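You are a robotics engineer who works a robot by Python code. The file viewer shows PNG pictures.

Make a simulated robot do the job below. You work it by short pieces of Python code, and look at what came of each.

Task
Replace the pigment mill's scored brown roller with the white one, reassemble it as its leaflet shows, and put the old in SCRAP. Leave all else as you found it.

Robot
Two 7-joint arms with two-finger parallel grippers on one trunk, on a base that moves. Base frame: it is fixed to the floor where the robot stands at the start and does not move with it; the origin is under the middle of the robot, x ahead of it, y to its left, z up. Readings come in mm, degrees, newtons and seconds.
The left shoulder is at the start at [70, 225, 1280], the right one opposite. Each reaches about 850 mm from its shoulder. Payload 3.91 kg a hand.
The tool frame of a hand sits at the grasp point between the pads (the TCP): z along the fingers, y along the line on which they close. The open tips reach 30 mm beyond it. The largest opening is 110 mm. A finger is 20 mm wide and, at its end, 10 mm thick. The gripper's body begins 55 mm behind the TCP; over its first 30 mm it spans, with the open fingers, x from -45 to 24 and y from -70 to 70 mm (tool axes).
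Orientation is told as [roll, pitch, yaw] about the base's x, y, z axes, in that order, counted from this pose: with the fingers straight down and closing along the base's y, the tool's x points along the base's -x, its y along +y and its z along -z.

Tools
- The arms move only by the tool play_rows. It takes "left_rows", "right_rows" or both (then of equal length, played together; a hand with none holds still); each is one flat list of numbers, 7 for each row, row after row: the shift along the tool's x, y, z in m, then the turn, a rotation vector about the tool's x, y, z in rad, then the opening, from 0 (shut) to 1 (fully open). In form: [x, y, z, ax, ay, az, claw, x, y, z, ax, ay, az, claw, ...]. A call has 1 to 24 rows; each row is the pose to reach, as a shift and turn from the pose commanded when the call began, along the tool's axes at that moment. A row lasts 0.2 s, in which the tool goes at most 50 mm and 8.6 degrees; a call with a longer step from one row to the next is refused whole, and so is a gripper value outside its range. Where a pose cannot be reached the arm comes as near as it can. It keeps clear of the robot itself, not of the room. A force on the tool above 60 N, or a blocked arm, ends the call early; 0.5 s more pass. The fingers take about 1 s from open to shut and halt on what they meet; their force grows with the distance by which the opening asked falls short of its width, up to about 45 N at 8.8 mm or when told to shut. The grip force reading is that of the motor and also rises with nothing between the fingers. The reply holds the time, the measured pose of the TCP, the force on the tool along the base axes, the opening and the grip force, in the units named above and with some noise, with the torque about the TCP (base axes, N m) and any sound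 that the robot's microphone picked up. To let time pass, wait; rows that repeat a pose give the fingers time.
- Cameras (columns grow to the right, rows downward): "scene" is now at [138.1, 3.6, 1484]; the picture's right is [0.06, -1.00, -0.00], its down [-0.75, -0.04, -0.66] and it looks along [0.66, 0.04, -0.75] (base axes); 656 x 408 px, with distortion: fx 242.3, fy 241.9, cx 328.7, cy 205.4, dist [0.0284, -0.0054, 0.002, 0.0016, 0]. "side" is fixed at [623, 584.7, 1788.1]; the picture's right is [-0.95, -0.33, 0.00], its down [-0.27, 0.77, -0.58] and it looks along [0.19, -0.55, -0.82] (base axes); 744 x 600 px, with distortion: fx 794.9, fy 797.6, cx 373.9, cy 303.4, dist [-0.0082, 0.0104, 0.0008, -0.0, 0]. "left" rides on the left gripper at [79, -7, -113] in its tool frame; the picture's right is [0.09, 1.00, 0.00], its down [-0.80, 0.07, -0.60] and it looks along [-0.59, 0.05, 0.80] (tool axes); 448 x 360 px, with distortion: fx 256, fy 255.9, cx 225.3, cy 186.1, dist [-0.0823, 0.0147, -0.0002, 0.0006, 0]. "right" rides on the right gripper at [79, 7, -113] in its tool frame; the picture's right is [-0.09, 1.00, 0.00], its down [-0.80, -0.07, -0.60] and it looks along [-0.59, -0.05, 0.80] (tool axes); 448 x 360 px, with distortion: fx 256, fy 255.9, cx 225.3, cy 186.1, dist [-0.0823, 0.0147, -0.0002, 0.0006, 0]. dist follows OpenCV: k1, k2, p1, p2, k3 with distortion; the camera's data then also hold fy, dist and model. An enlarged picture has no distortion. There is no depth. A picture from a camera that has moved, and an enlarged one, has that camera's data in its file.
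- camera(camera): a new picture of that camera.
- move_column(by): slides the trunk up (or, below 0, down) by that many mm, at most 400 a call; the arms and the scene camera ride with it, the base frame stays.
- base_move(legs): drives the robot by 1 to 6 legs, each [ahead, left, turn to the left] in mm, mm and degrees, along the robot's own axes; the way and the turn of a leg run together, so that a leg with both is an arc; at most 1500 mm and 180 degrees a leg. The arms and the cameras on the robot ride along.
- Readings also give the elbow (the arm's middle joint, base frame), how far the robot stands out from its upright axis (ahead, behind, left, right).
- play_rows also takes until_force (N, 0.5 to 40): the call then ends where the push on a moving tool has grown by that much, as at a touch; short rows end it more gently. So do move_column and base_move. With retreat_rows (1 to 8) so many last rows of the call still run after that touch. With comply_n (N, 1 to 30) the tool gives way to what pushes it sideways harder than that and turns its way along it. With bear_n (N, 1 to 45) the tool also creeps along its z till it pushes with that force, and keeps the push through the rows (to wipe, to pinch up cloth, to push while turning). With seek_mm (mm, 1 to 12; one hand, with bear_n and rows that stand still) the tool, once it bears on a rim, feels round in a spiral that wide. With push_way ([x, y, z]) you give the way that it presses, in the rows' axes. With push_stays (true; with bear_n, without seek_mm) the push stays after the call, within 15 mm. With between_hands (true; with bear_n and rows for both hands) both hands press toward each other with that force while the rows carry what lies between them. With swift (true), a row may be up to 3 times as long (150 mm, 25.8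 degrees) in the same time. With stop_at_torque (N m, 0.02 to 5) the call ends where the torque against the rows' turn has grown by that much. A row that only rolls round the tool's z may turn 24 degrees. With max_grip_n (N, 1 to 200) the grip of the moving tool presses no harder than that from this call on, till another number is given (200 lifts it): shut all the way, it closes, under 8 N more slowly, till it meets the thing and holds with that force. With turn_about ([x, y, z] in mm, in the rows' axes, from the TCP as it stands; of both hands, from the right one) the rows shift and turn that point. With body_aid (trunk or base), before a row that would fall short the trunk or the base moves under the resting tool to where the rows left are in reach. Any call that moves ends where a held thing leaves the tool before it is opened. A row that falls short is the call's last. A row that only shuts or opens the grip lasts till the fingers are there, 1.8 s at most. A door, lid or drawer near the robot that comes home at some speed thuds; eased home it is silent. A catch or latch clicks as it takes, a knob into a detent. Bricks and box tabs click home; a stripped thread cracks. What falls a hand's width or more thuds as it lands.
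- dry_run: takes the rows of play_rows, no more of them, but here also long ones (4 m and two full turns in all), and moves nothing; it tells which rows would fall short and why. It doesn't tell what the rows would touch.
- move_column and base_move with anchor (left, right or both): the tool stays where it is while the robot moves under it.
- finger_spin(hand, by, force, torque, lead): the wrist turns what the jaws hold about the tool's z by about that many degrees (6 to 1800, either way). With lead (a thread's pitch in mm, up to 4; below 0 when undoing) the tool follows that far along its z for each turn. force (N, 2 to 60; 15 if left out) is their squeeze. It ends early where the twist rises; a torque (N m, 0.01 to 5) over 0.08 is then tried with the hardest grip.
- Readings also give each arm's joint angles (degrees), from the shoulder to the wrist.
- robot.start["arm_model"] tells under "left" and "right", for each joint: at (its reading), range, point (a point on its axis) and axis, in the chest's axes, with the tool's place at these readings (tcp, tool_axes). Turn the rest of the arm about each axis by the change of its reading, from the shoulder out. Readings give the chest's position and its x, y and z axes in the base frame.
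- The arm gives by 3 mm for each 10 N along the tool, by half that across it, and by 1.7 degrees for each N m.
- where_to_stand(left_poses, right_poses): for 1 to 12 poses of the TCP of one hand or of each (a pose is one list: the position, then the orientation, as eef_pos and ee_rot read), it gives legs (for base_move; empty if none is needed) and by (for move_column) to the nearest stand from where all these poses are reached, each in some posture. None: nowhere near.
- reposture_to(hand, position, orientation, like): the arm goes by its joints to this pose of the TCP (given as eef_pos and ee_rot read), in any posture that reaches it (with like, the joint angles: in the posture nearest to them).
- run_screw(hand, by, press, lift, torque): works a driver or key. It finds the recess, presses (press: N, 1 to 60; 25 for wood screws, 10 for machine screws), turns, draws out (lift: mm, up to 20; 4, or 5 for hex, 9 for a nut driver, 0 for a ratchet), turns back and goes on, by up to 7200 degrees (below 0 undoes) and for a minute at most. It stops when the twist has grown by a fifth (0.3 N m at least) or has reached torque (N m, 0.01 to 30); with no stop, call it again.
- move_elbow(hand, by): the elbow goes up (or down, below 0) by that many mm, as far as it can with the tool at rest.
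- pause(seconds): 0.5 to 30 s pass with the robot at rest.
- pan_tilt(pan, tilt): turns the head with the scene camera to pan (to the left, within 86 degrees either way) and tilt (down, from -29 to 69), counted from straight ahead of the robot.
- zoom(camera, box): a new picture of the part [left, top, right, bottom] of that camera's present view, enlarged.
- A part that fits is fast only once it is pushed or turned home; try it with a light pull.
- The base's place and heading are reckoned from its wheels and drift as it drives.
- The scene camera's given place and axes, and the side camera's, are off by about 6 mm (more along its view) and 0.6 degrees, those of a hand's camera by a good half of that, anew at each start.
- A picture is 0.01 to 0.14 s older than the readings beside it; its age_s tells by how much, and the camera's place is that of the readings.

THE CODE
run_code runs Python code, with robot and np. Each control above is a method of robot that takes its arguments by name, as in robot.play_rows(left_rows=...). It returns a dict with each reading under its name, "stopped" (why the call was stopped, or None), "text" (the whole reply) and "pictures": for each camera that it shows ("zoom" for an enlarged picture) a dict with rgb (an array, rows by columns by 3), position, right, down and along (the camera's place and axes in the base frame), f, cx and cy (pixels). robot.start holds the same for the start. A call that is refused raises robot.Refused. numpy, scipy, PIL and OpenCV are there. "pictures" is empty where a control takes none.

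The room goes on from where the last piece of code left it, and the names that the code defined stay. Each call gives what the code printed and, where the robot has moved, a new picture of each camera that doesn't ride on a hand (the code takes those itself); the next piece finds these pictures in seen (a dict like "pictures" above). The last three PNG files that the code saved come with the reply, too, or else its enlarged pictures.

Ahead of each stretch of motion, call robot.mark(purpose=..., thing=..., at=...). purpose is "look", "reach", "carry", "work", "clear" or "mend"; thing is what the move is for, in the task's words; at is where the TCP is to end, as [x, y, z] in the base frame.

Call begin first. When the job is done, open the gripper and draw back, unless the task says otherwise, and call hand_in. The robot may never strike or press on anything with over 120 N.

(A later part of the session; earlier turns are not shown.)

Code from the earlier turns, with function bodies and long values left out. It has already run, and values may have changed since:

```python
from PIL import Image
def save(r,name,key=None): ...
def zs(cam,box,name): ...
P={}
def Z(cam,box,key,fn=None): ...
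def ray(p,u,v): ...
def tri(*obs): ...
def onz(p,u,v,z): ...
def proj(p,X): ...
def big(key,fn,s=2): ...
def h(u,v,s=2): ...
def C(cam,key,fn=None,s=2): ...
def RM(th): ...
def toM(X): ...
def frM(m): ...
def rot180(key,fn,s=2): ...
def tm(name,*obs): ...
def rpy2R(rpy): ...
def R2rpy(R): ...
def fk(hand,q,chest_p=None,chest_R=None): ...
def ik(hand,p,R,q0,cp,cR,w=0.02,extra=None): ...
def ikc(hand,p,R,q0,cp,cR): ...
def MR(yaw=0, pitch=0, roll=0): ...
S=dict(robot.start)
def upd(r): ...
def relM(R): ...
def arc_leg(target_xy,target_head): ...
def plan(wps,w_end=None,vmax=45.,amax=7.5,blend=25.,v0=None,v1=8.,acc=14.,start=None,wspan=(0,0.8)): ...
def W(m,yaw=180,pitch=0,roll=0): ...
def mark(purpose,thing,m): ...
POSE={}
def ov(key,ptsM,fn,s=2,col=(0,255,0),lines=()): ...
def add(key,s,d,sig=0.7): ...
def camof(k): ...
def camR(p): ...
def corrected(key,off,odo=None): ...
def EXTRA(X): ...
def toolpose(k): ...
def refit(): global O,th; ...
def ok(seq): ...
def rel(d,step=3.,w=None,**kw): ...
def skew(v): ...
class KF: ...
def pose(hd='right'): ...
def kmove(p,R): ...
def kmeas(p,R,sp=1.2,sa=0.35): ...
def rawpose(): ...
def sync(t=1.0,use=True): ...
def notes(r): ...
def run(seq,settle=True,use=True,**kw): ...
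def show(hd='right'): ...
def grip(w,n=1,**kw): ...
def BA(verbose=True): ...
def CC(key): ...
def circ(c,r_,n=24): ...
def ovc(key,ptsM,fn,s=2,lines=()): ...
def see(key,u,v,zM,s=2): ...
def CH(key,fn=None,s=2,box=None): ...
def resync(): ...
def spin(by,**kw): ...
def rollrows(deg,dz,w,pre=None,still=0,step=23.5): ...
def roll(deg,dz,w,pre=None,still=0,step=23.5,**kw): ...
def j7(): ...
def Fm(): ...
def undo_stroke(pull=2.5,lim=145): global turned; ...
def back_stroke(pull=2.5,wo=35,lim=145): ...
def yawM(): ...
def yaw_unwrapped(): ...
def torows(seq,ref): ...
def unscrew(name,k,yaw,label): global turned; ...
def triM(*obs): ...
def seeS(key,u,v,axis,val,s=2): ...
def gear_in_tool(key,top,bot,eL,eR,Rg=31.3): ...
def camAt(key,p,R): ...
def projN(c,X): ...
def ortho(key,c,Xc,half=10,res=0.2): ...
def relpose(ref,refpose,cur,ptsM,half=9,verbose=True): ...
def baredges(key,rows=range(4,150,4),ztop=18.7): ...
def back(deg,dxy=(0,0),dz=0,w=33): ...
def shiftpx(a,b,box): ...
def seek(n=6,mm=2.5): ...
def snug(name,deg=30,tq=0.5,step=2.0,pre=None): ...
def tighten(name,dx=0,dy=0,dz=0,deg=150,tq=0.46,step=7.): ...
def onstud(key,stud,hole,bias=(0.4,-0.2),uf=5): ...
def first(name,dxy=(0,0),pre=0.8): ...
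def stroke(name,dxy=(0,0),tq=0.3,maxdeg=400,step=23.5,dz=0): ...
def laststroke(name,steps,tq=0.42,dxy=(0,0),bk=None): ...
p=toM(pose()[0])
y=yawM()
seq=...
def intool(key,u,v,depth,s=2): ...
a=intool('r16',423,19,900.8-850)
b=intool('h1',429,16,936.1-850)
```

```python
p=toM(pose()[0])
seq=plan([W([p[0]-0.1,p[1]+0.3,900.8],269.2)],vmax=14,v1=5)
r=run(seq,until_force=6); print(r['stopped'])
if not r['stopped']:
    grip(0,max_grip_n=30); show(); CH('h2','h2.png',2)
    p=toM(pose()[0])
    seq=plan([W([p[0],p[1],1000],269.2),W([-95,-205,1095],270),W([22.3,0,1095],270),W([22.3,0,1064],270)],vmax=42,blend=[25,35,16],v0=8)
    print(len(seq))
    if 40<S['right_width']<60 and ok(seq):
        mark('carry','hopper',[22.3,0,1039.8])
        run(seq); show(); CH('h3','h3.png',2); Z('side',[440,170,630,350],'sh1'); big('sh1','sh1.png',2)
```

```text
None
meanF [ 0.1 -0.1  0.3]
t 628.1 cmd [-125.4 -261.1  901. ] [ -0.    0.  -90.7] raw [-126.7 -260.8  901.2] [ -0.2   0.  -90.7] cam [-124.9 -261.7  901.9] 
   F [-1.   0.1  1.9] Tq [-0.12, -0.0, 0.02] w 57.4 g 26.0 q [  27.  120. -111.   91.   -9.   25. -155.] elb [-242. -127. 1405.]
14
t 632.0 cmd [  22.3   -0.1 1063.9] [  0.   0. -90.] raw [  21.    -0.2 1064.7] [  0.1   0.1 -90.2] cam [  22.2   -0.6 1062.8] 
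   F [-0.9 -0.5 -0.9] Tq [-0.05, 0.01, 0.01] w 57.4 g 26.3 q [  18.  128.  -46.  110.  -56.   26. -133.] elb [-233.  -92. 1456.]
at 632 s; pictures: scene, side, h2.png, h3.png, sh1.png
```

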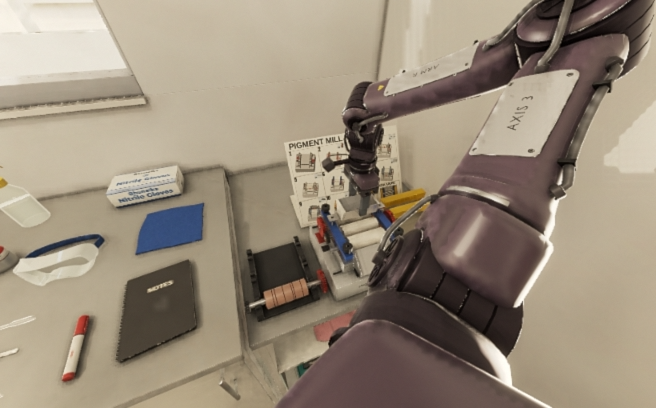

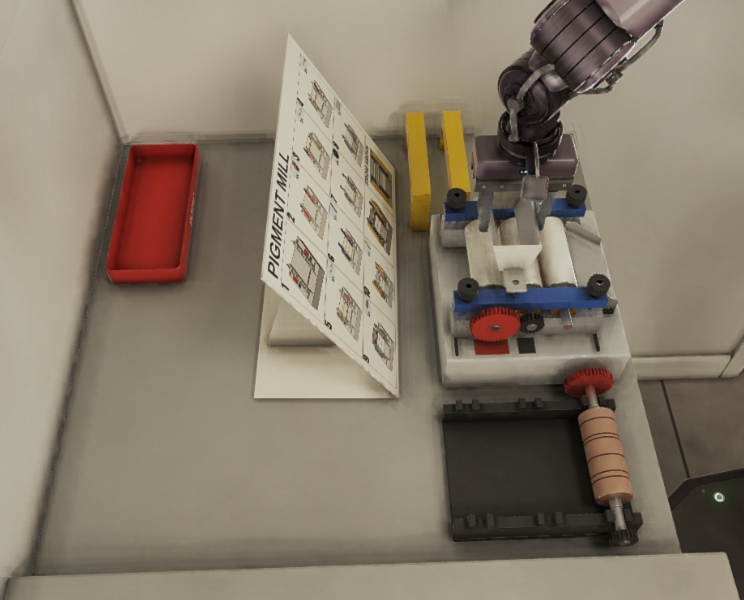

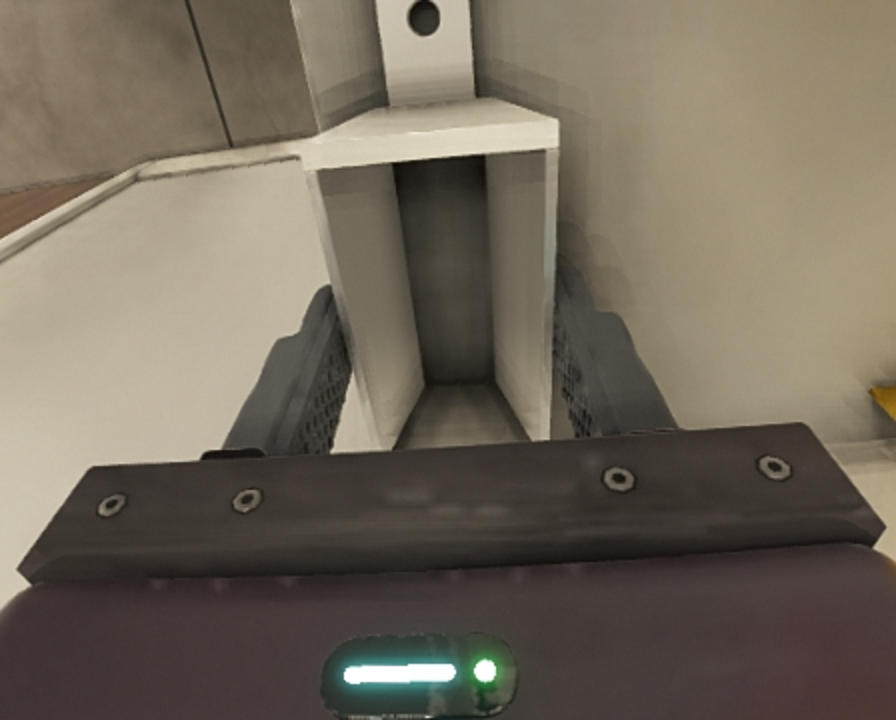

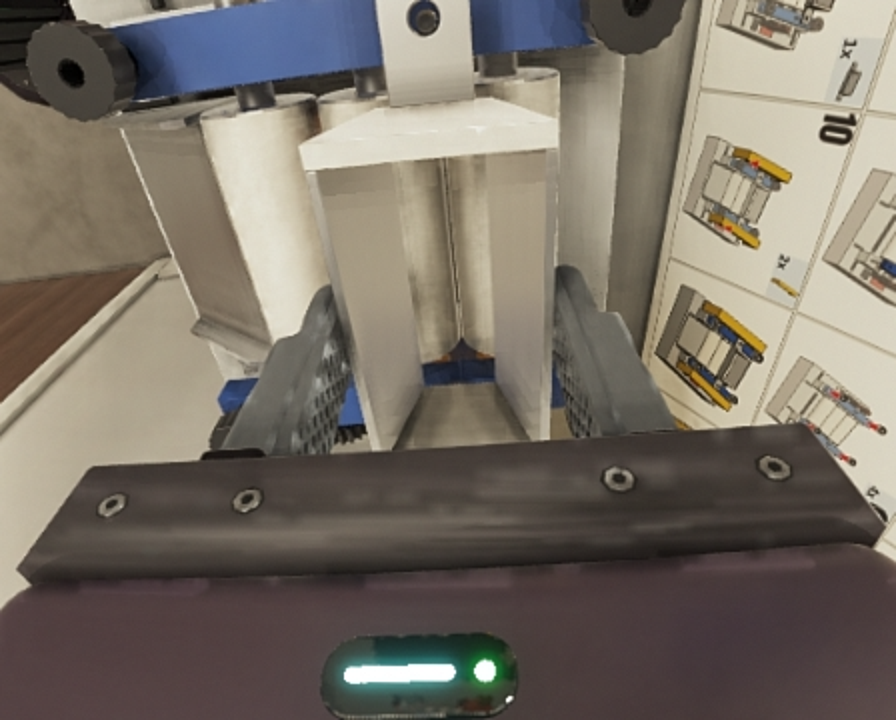

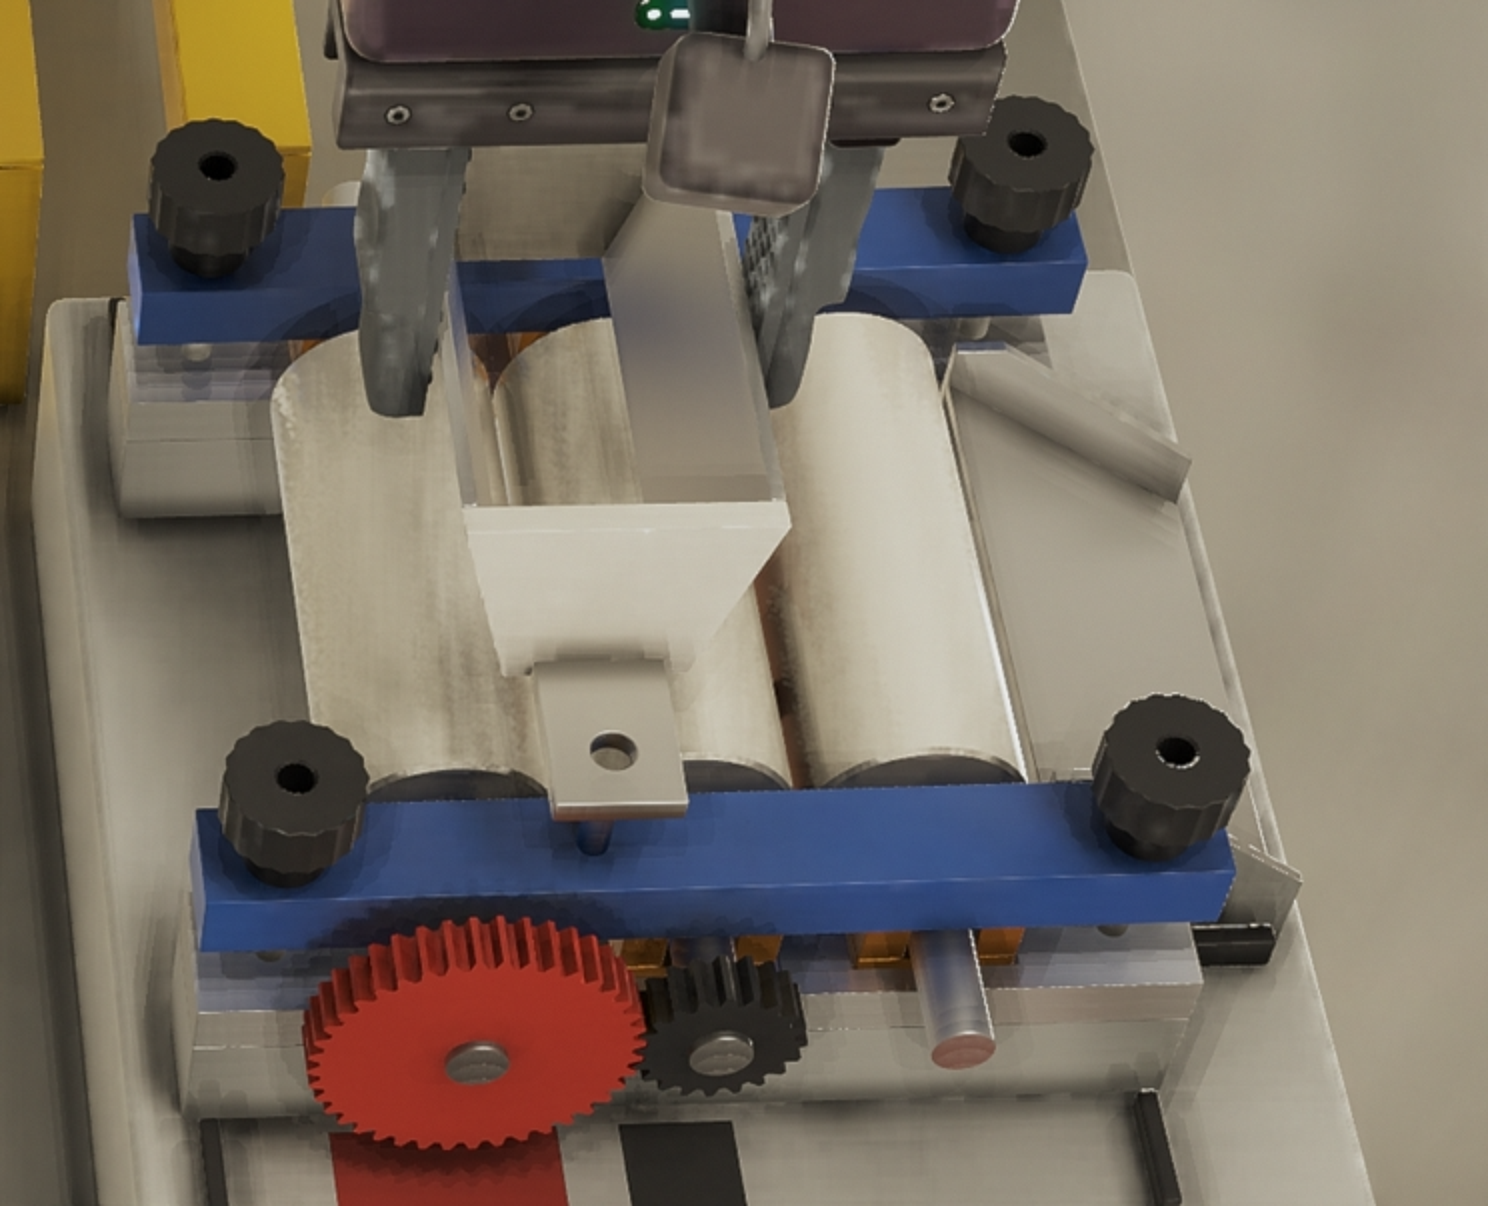

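```python
CH('h3z','h3z.png',2,box=[182,0,242,48])
print('pinL side',seeS('sn12',249.5,165,2,1001,1),'pinR side',seeS('sn20',287,296.5,2,1001,1))
print('nuts side',[seeS('sh1',*q,2,1008.2,2) for q in [(217,166),(1027,144),(297,777),(1176,750)]])
print('hole side',seeS('sh1',613,750,2,1063.9-50.8,2))
print('hand: FL nut',see('h3',70,73,1008.2),'nip',see('h3',444,165,962),see('h3',461,335,962))
```

```text
pinL side [  23.8   77.7 1001. ] pinR side [  23.1  -72.1 1001. ]
nuts side [array([  80.8,  -75.1, 1008.2]), array([ -80. ,  -75. , 1008.2]), array([  80. ,   75.7, 1008.2]), array([ -80.2,   75.2, 1008.2])]
hole side [  23.1   75.2 1013.1]
hand: FL nut [ -82.4   74.7 1008.2] nip [ 21.8  24.5 962. ] [ 22.2 -55.4 962. ]
at 632 s; pictures: h3z.png
```

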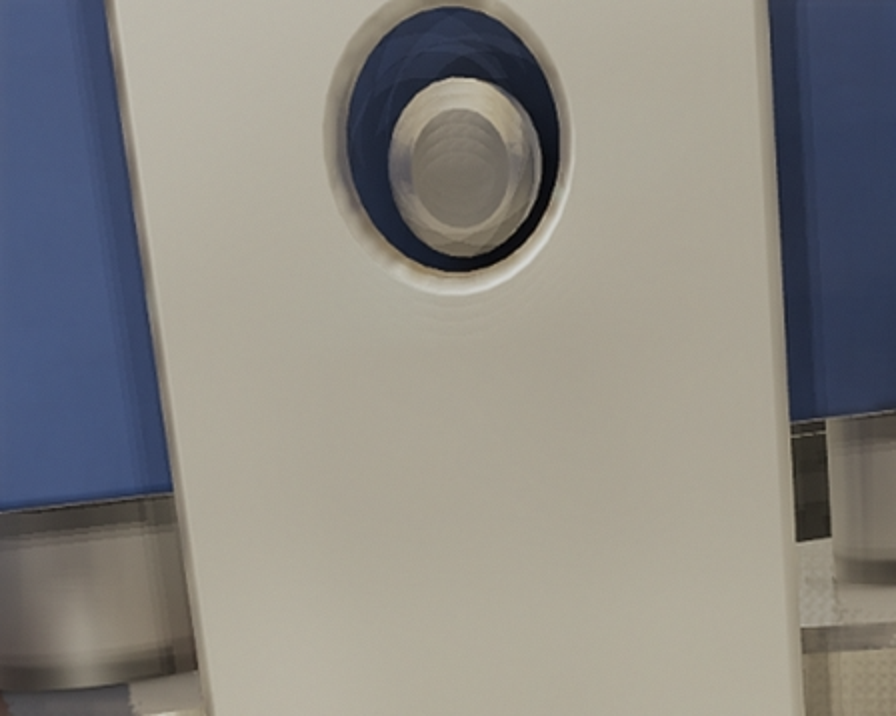

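```python
hl=see('h3z',449,140,1063.9-50.8); pn=see('h3z',461,168,997.6); print(hl,pn,pn-hl)
print('pins side',seeS('sn12',249.5,165,2,997.6,1),seeS('sn20',287,296.5,2,997.6,1))
d=pn-hl; p=toM(pose()[0])
seq=plan([W([p[0]+d[0]*0.7,p[1]+d[1]*0.8,1055],270)],vmax=6,v1=4); run(seq,settle=False)
r=rel([0,0,-17.5],step=2,until_force=4,use=False); show(); CH('h4','h4.png',2); Z('side',[440,170,630,350],'sh2'); big('sh2','sh2.png',2)
```

```text
[  22.5   75.5 1013.1] [ 22.1  74.4 997.6] [ -0.4  -1.1 -15.5]
pins side [ 23.   75.3 997.6] [ 22.3 -75.3 997.6]
NOTE ["stopped in row 9 (right hand): the force on the tool changed by as much as was asked; the commanded pose now lies on the row's line, as far along as the tool got"]
t 635.4 cmd [  22.    -1.  1039.3] [  0.   0. -90.] raw [  22.2   -1.3 1039.3] [ -0.1   0.  -90.4] cam [  24.2   -0.9 1039.4] 
   F [0.3 0.9 0.5] Tq [0.0, 0.03, 0.02] w 57.4 g 25.6 q [  17.  125.  -47.  109.  -54.   23. -133.] elb [-219.  -91. 1446.]
at 635 s; pictures: scene, side, h4.png, sh2.png
```

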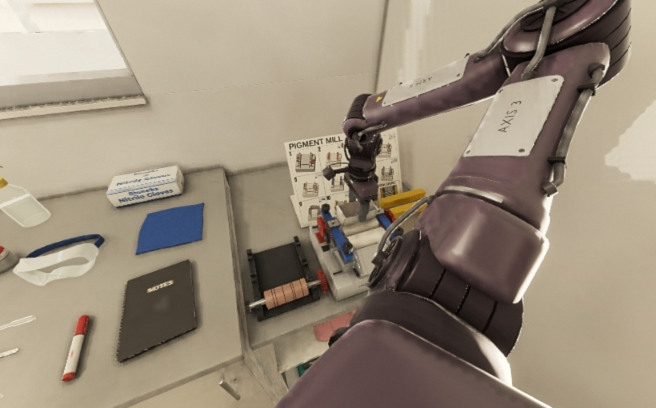

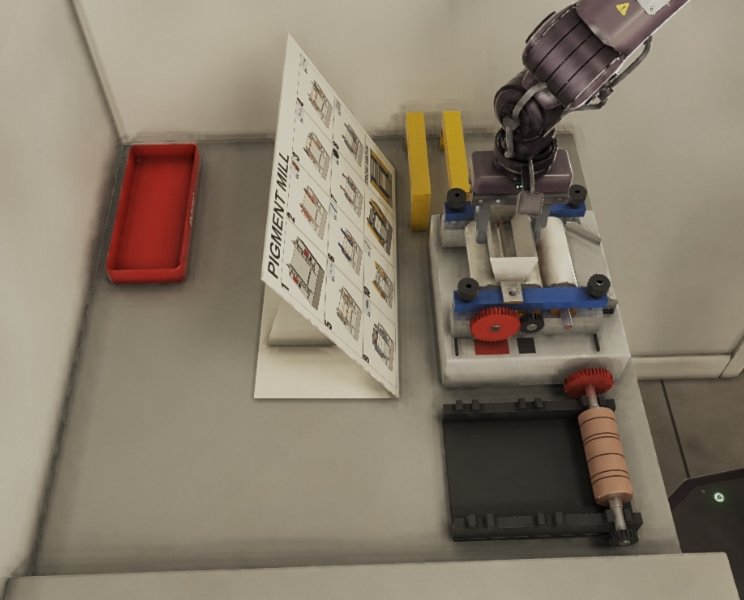

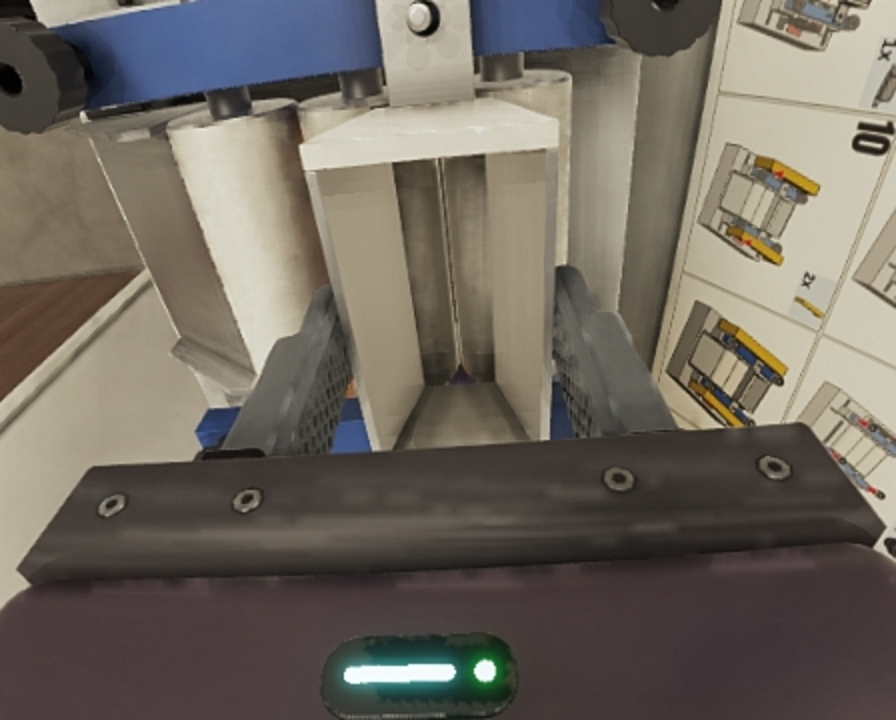

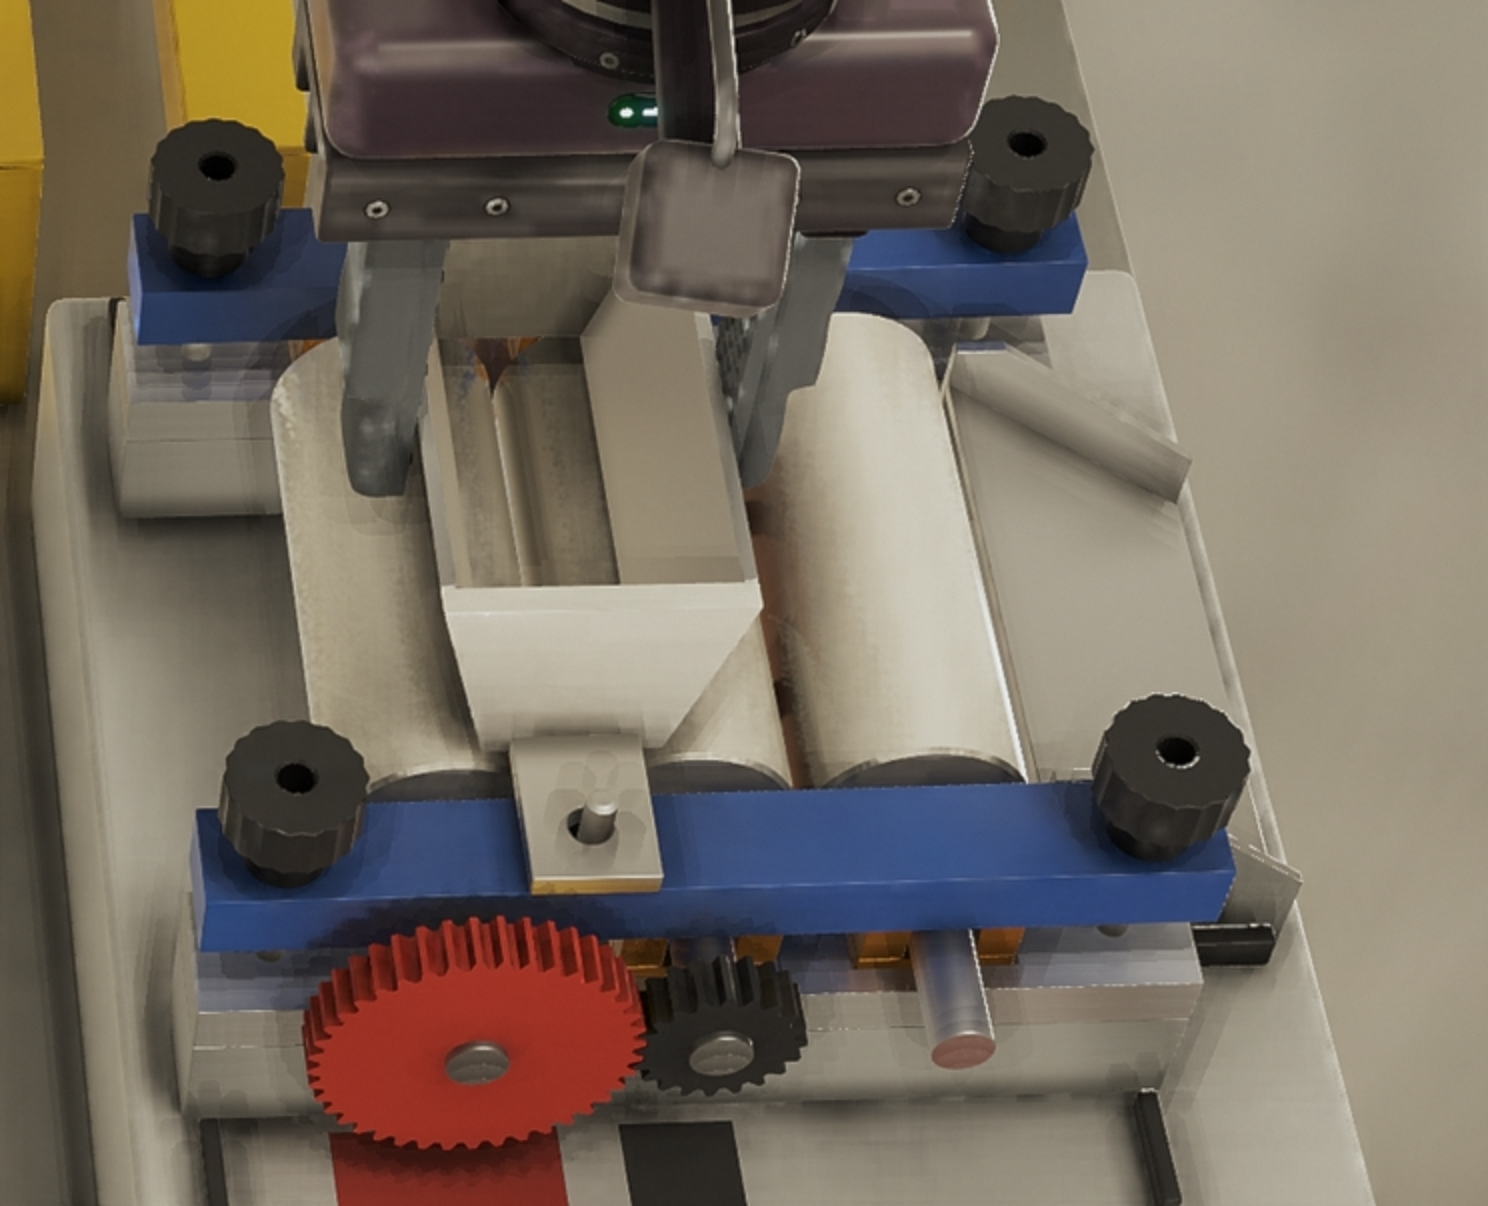

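```python
for k in ['r2','r3','r4','r5','r6','r7','r8','r9','r10','r11','r12']:
    try: print(k,toM(POSE[k][0]),relM(POSE[k][1]),P[k]['rgb'].shape)
    except Exception as e: print(k,'-',e)
def tile(keys,fn,cols=2,s=1.5):
    ims=[Image.fromarray(P[k]['rgb']).resize((int(448*s),int(360*s)),Image.BICUBIC) for k in keys]
    w,h_=ims[0].size; rows=(len(ims)+cols-1)//cols; T_=Image.new('RGB',(w*cols,h_*rows))
    for i,im in enumerate(ims): T_.paste(im,((i%cols)*w,(i//cols)*h_))
    T_.save(fn)
tile(['r4','r5','r6','r7'],'a.png'); tile(['r9','r10','r11','r12'],'b.png')
```

```text
r2 [  23.1  293.1 1245.8] [ 0.2  0.2 39.3] (360, 448, 3)
r3 [  -1.8  114.2 1084.6] [   0.1   -0.  -178.6] (360, 448, 3)
r4 [  -5.   106.1 1018.3] [  -0.3    0.3 -179.6] (360, 448, 3)
r5 [  -1.7  104.1 1018.8] [  -0.2    0.1 -179.6] (360, 448, 3)
r6 [ 115.7 -245.3  967.7] [  0.1   0.2 -90.2] (360, 448, 3)
r7 [ 116.3 -244.9  947.9] [ -0.1   0.1 -90.2] (358, 448, 3)
r8 [ 116.  -244.   949.6] [ -0.1   0.2 -90.2] (360, 448, 3)
r9 [  -3.  -106.4 1057.5] [   0.4    0.4 -179.3] (360, 448, 3)
r10 [  -1.6 -105.5 1019.4] [  -0.3   -0.1 -179.8] (360, 448, 3)
r11 [  -1.8 -106.6 1020.2] [  -0.2    0.2 -179.8] (360, 448, 3)
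r12 [  58.  -244.4  949.8] [  0.1   0.2 -90. ] (360, 448, 3)
at 635 s; pictures: a.png, b.png
```

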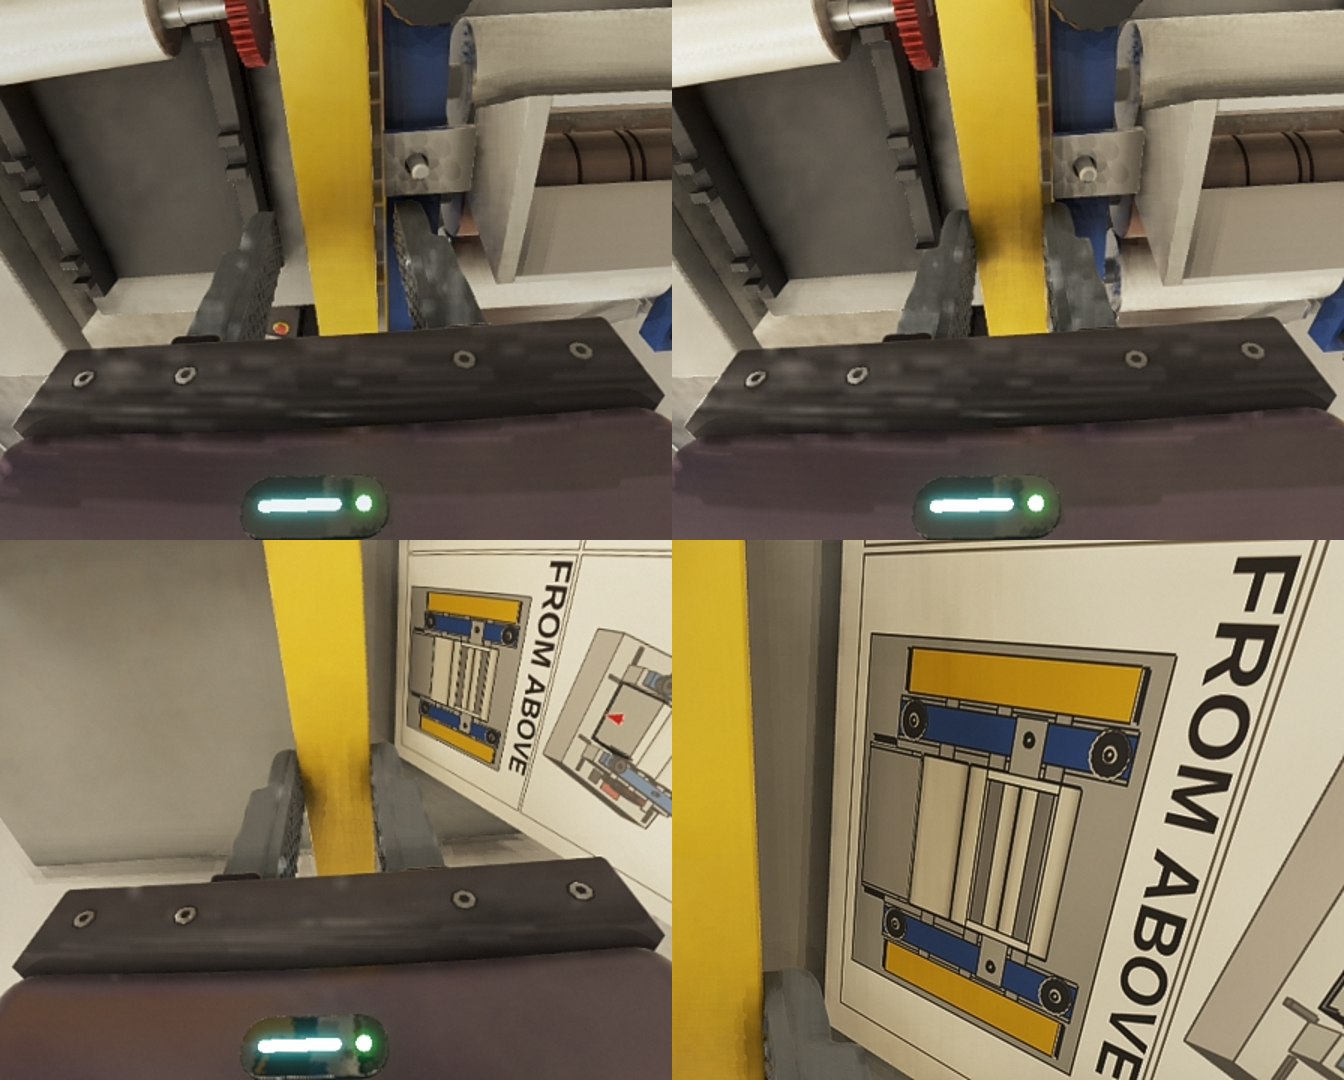

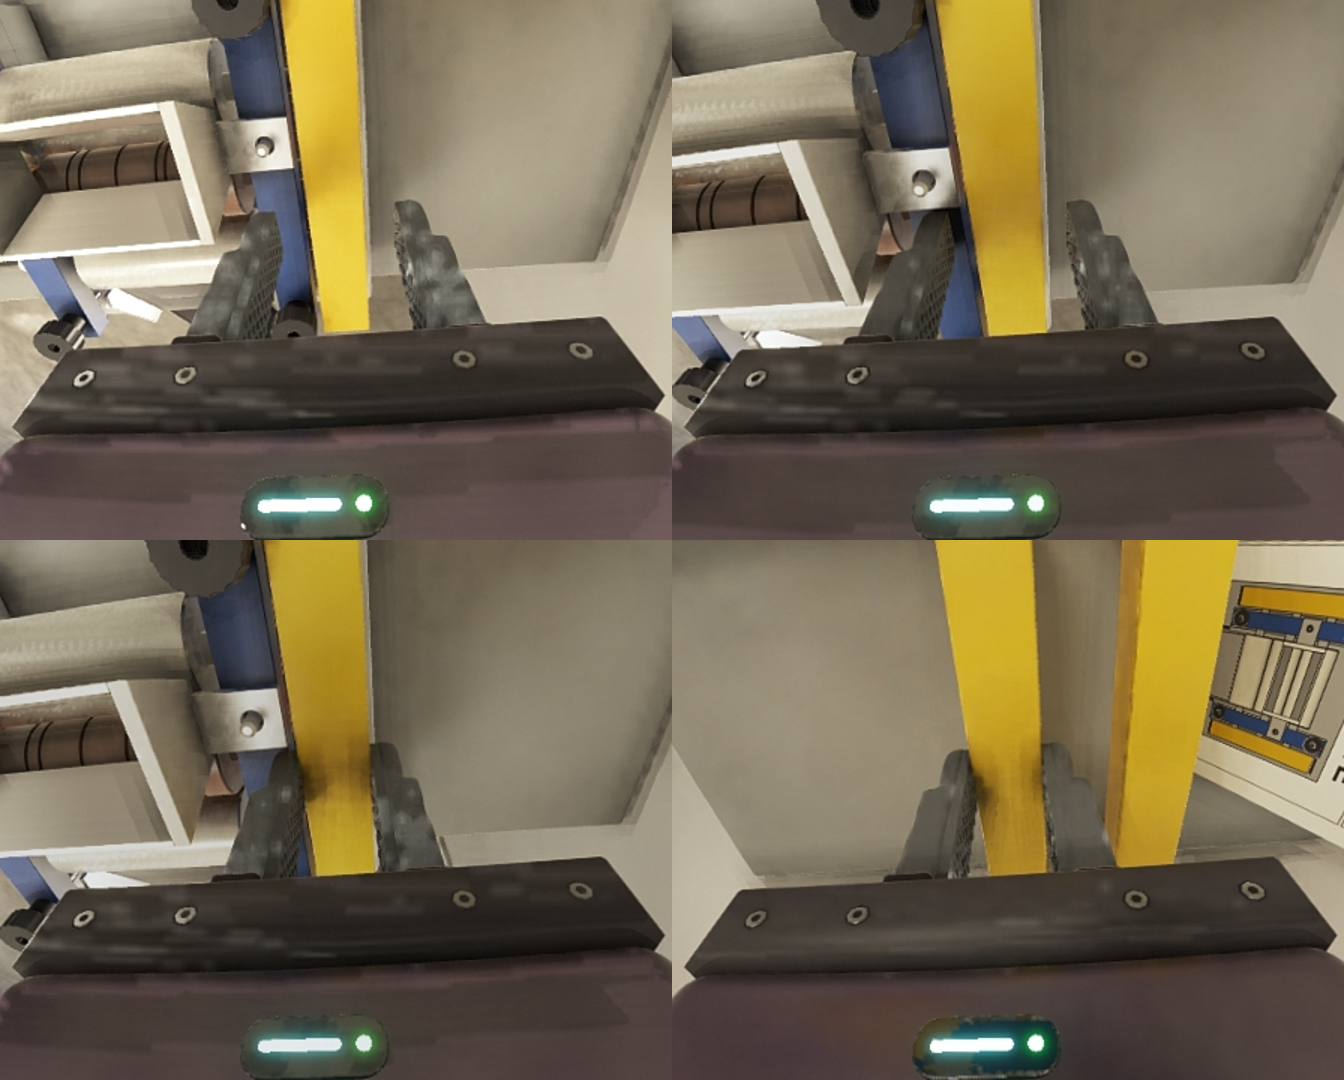

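```python
mark('clear','hopper',[22,-1,1095])
grip(72,max_grip_n=200)
p=toM(pose()[0])
seq=plan([W([p[0],p[1],1092],270),W([57.8,-230,1092],270),W([57.8,-244.8,1030],270),W([57.8,-244.8,975],270)],w_end=42,vmax=45,blend=[16,40,15],wspan=(0.25,0.7))
print(len(seq))
if ok(seq):
    mark('reach','right yellow guard',[57.8,-244.8,949.7])
    run(seq); show(); CH('g1','g1.png',2); Z('side',[395,100,595,260],'sg1'); big('sg1','sg1.png',2)
```

```text
meanF [0.2 0.  0.1]
12
t 639.2 cmd [  57.7 -244.9  975.1] [  0.  -0. -90.] raw [  56.4 -244.7  975.3] [  0.2   0.  -90. ] cam [  58.2 -245.3  975.2] 
   F [ 0.4  0.5 -0.3] Tq [0.01, 0.02, 0.01] w 41.6 g 0.0 q [   3.  113.  -71.   67.  -28.   43. -153.] elb [-177.  -92. 1387.]
at 639 s; pictures: scene, side, g1.png, sg1.png
```

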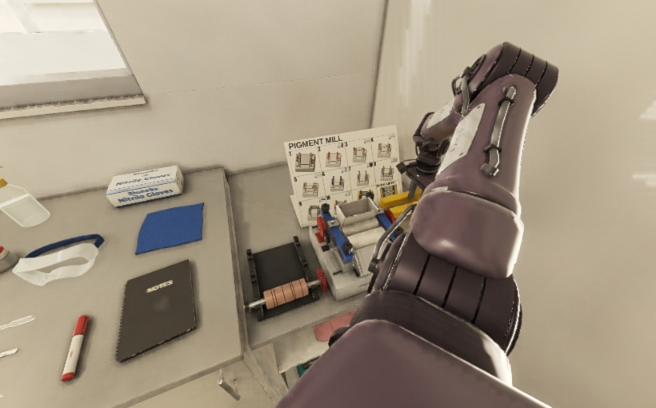

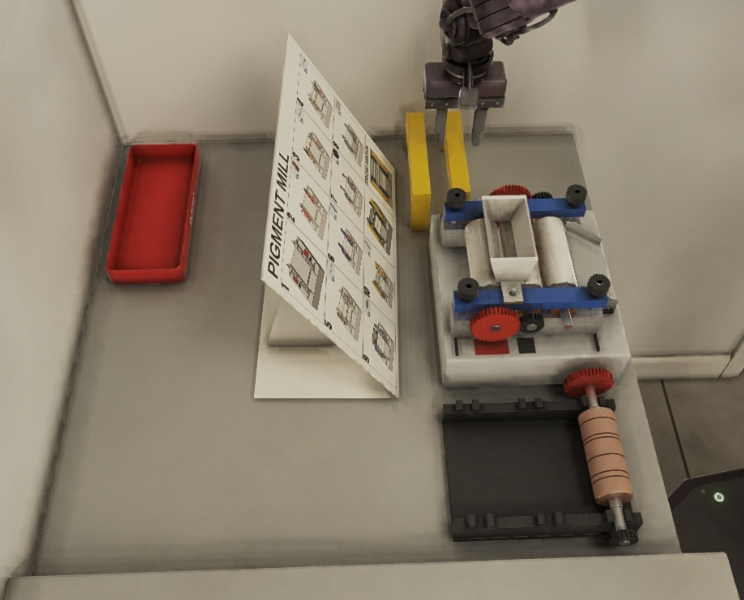

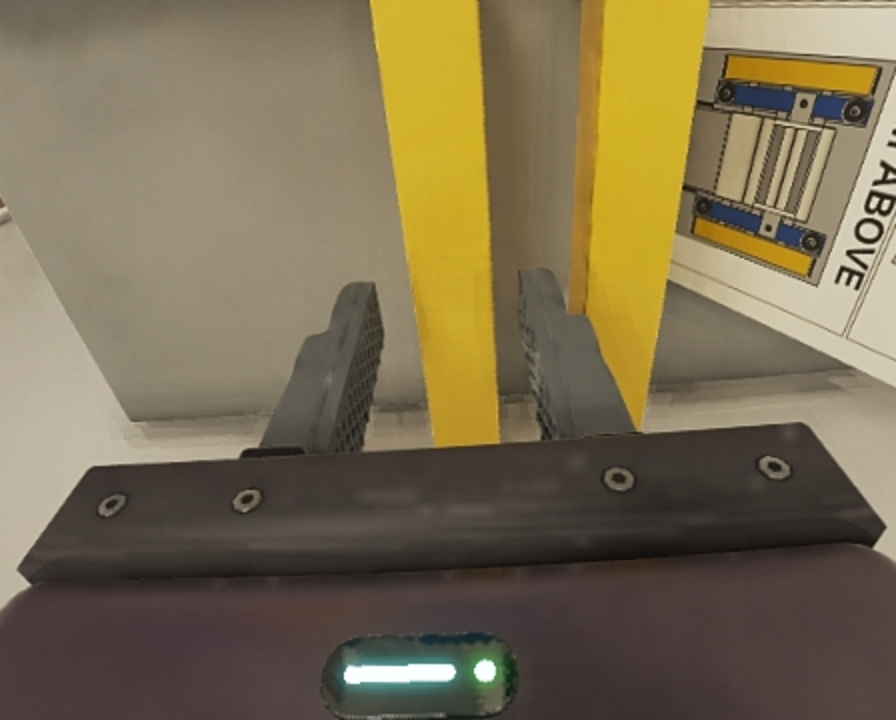

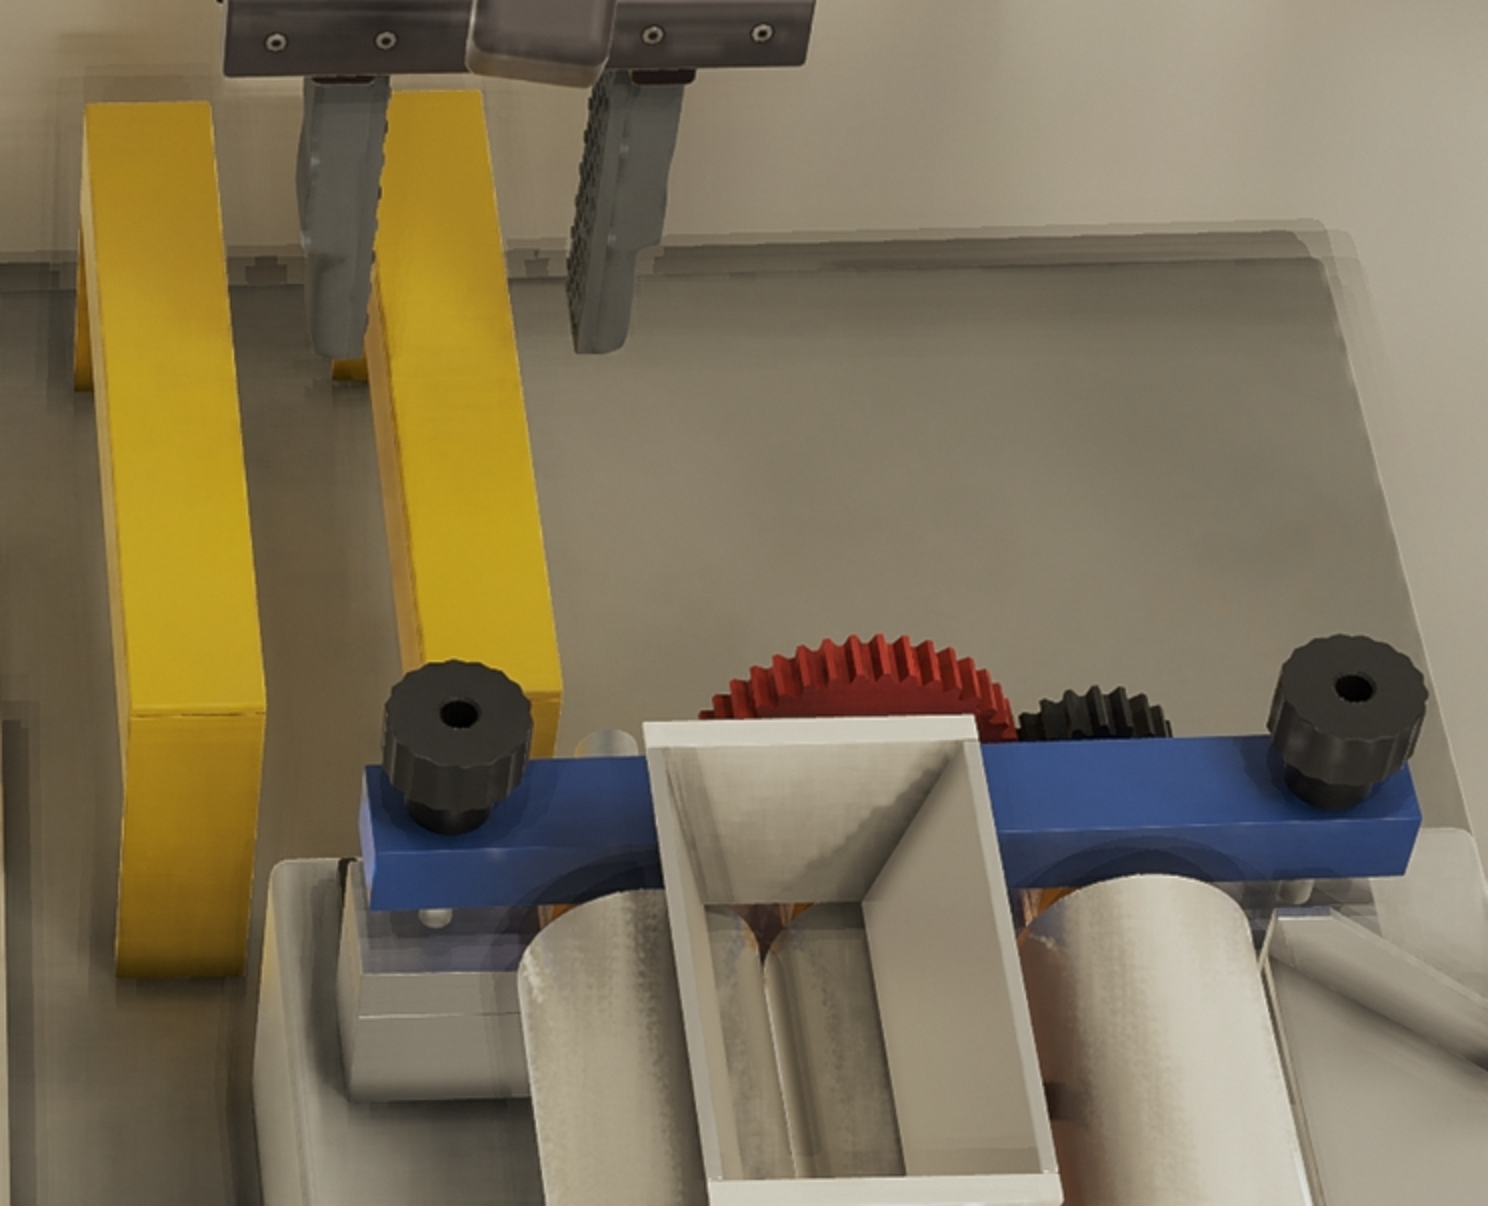

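```python
print([see('g1',*q,929).round(1) for q in [(371,0),(479,0),(436,446),(500,444)]])
print('R',[seeS('sg1',*q,2,929,2).round(1) for q in [(482,90),(560,692)]])
print('L',[seeS('sg1',*q,2,929,2).round(1) for q in [(87,103),(210,101),(130,714),(265,712)]],[seeS('sg1',*q,2,847,2).round(1) for q in [(117,977),(245,974)]])
big('sd1','a.png',2)
```

```text
[array([  45.4, -164. ,  929. ]), array([  72.2, -166.6,  929. ]), array([  45. , -318.7,  929. ]), array([  71.8, -319.9,  929. ])]
R [array([  46.3, -329.6,  929. ]), array([  47.3, -153.5,  929. ])]
L [array([ 131.3, -328.8,  929. ]), array([ 104.9, -328.4,  929. ]), array([ 132.5, -150.8,  929. ]), array([ 105.9, -150.3,  929. ])] [array([ 132.4, -153.1,  847. ]), array([ 105.7, -153. ,  847. ])]
at 639 s; pictures: a.png
```

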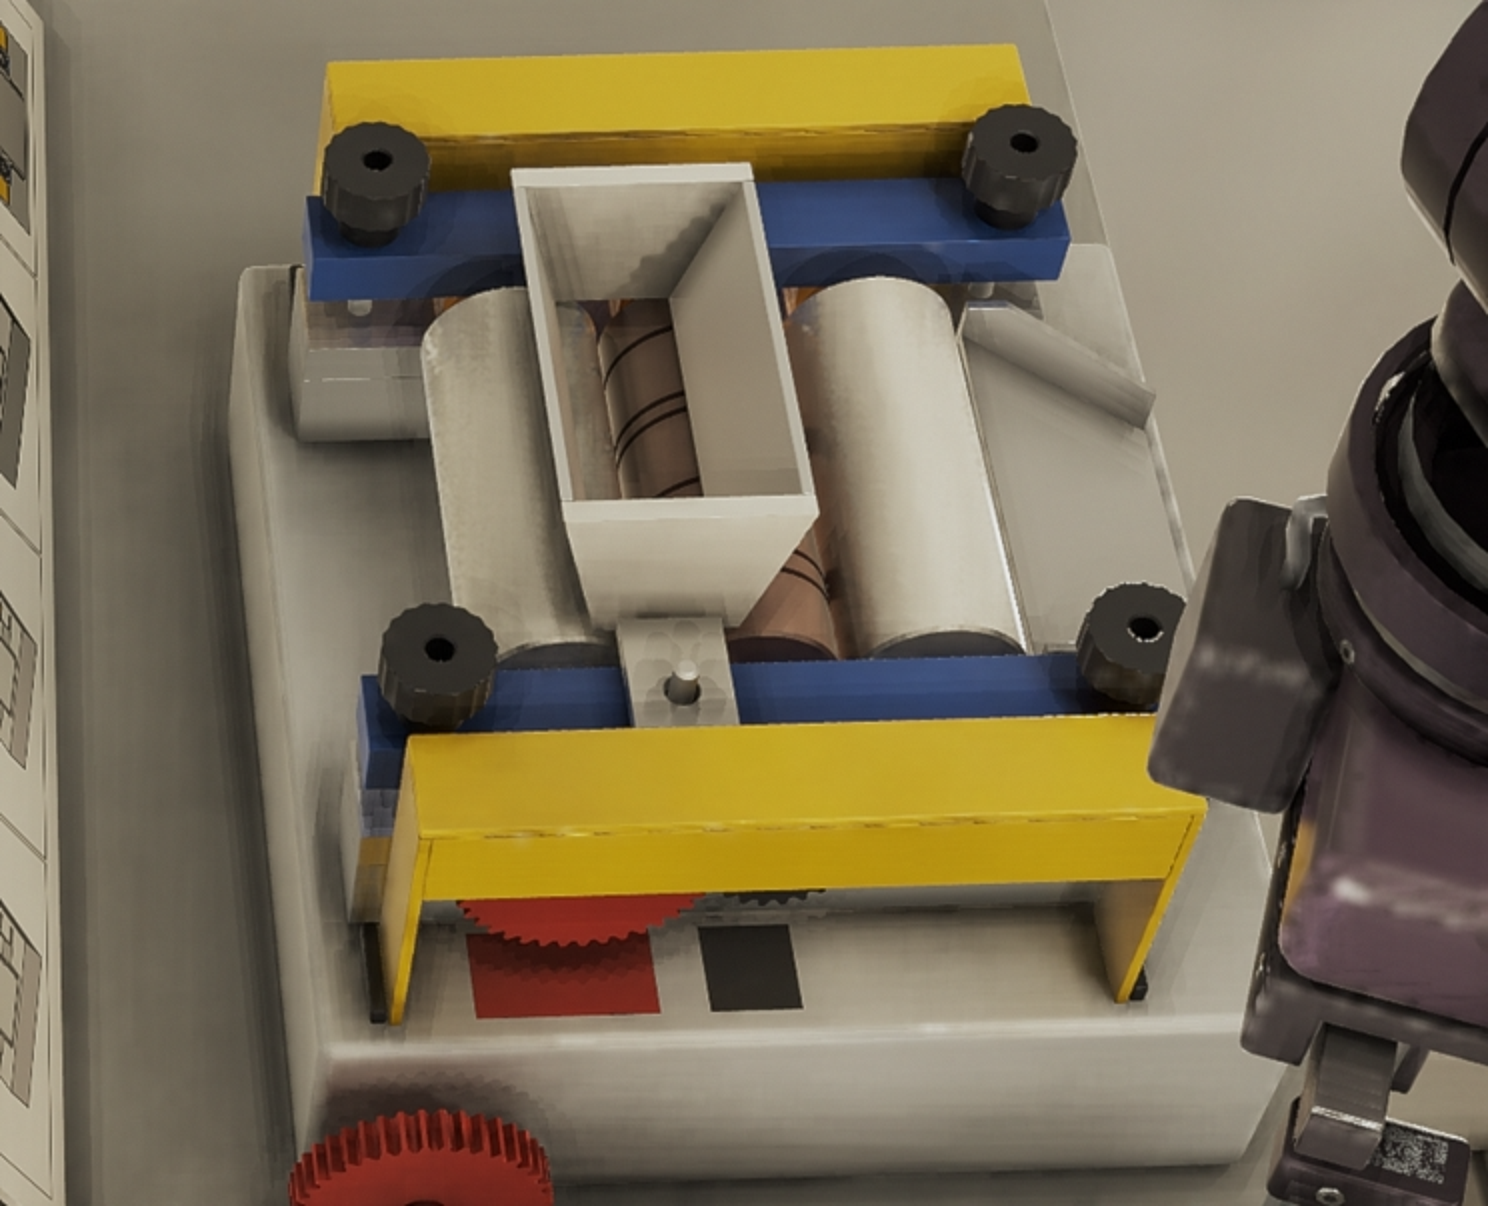

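```python
seq=plan([W([58.6,-244.8,949.5],270)],vmax=12,v1=5)
r=run(seq,until_force=6); print(r['stopped'])
if not r['stopped']:
    grip(0); show(); CH('g2','g2.png',2)
    p=toM(pose()[0])
    seq=plan([W([p[0],p[1],1055],270),W([20,-205,1125],212),W([-2,-112,1125],180),W([-2,-106,1090],180),W([-2,-106,1056],180)],vmax=42,amax=8,blend=[20,30,18,10],v0=8)
    print(len(seq))
    if 20<S['right_width']<30 and ok(seq):
        mark('carry','right yellow guard',[-2,-105.6,1019.9])
        run(seq); show(); CH('g3','g3.png',2); Z('side',[425,165,625,390],'sg2'); big('sg2','sg2.png',2)
```

```text
None
meanF [ 0.2  0.4 -0. ]
t 641.9 cmd [  58.6 -244.9  949.4] [  0.   0. -90.] raw [  56.5 -243.7  948.5] [ -0.1  -0.1 -90.1] cam [  58.7 -245.2  949.7] 
   F [0.  1.5 0.5] Tq [0.0, -0.08, 0.03] w 26.2 g 44.5 q [   1.  109.  -70.   65.  -28.   42. -153.] elb [-171.  -93. 1370.]
19
t 646.2 cmd [  -1.9 -106.  1056.1] [   0.   -0. -180.] raw [  -2.  -106.7 1056.3] [   0.2   -0.1 -180. ] cam [  -0.6 -106.2 1056.7] 
   F [ 1.2  0.6 -0.4] Tq [0.0, 0.03, 0.05] w 26.2 g 44.5 q [ 34. 129. -66. 103. -60.  25. -62.] elb [-277. -121. 1439.]
at 646 s; pictures: scene, side, g2.png, g3.png, sg2.png
```

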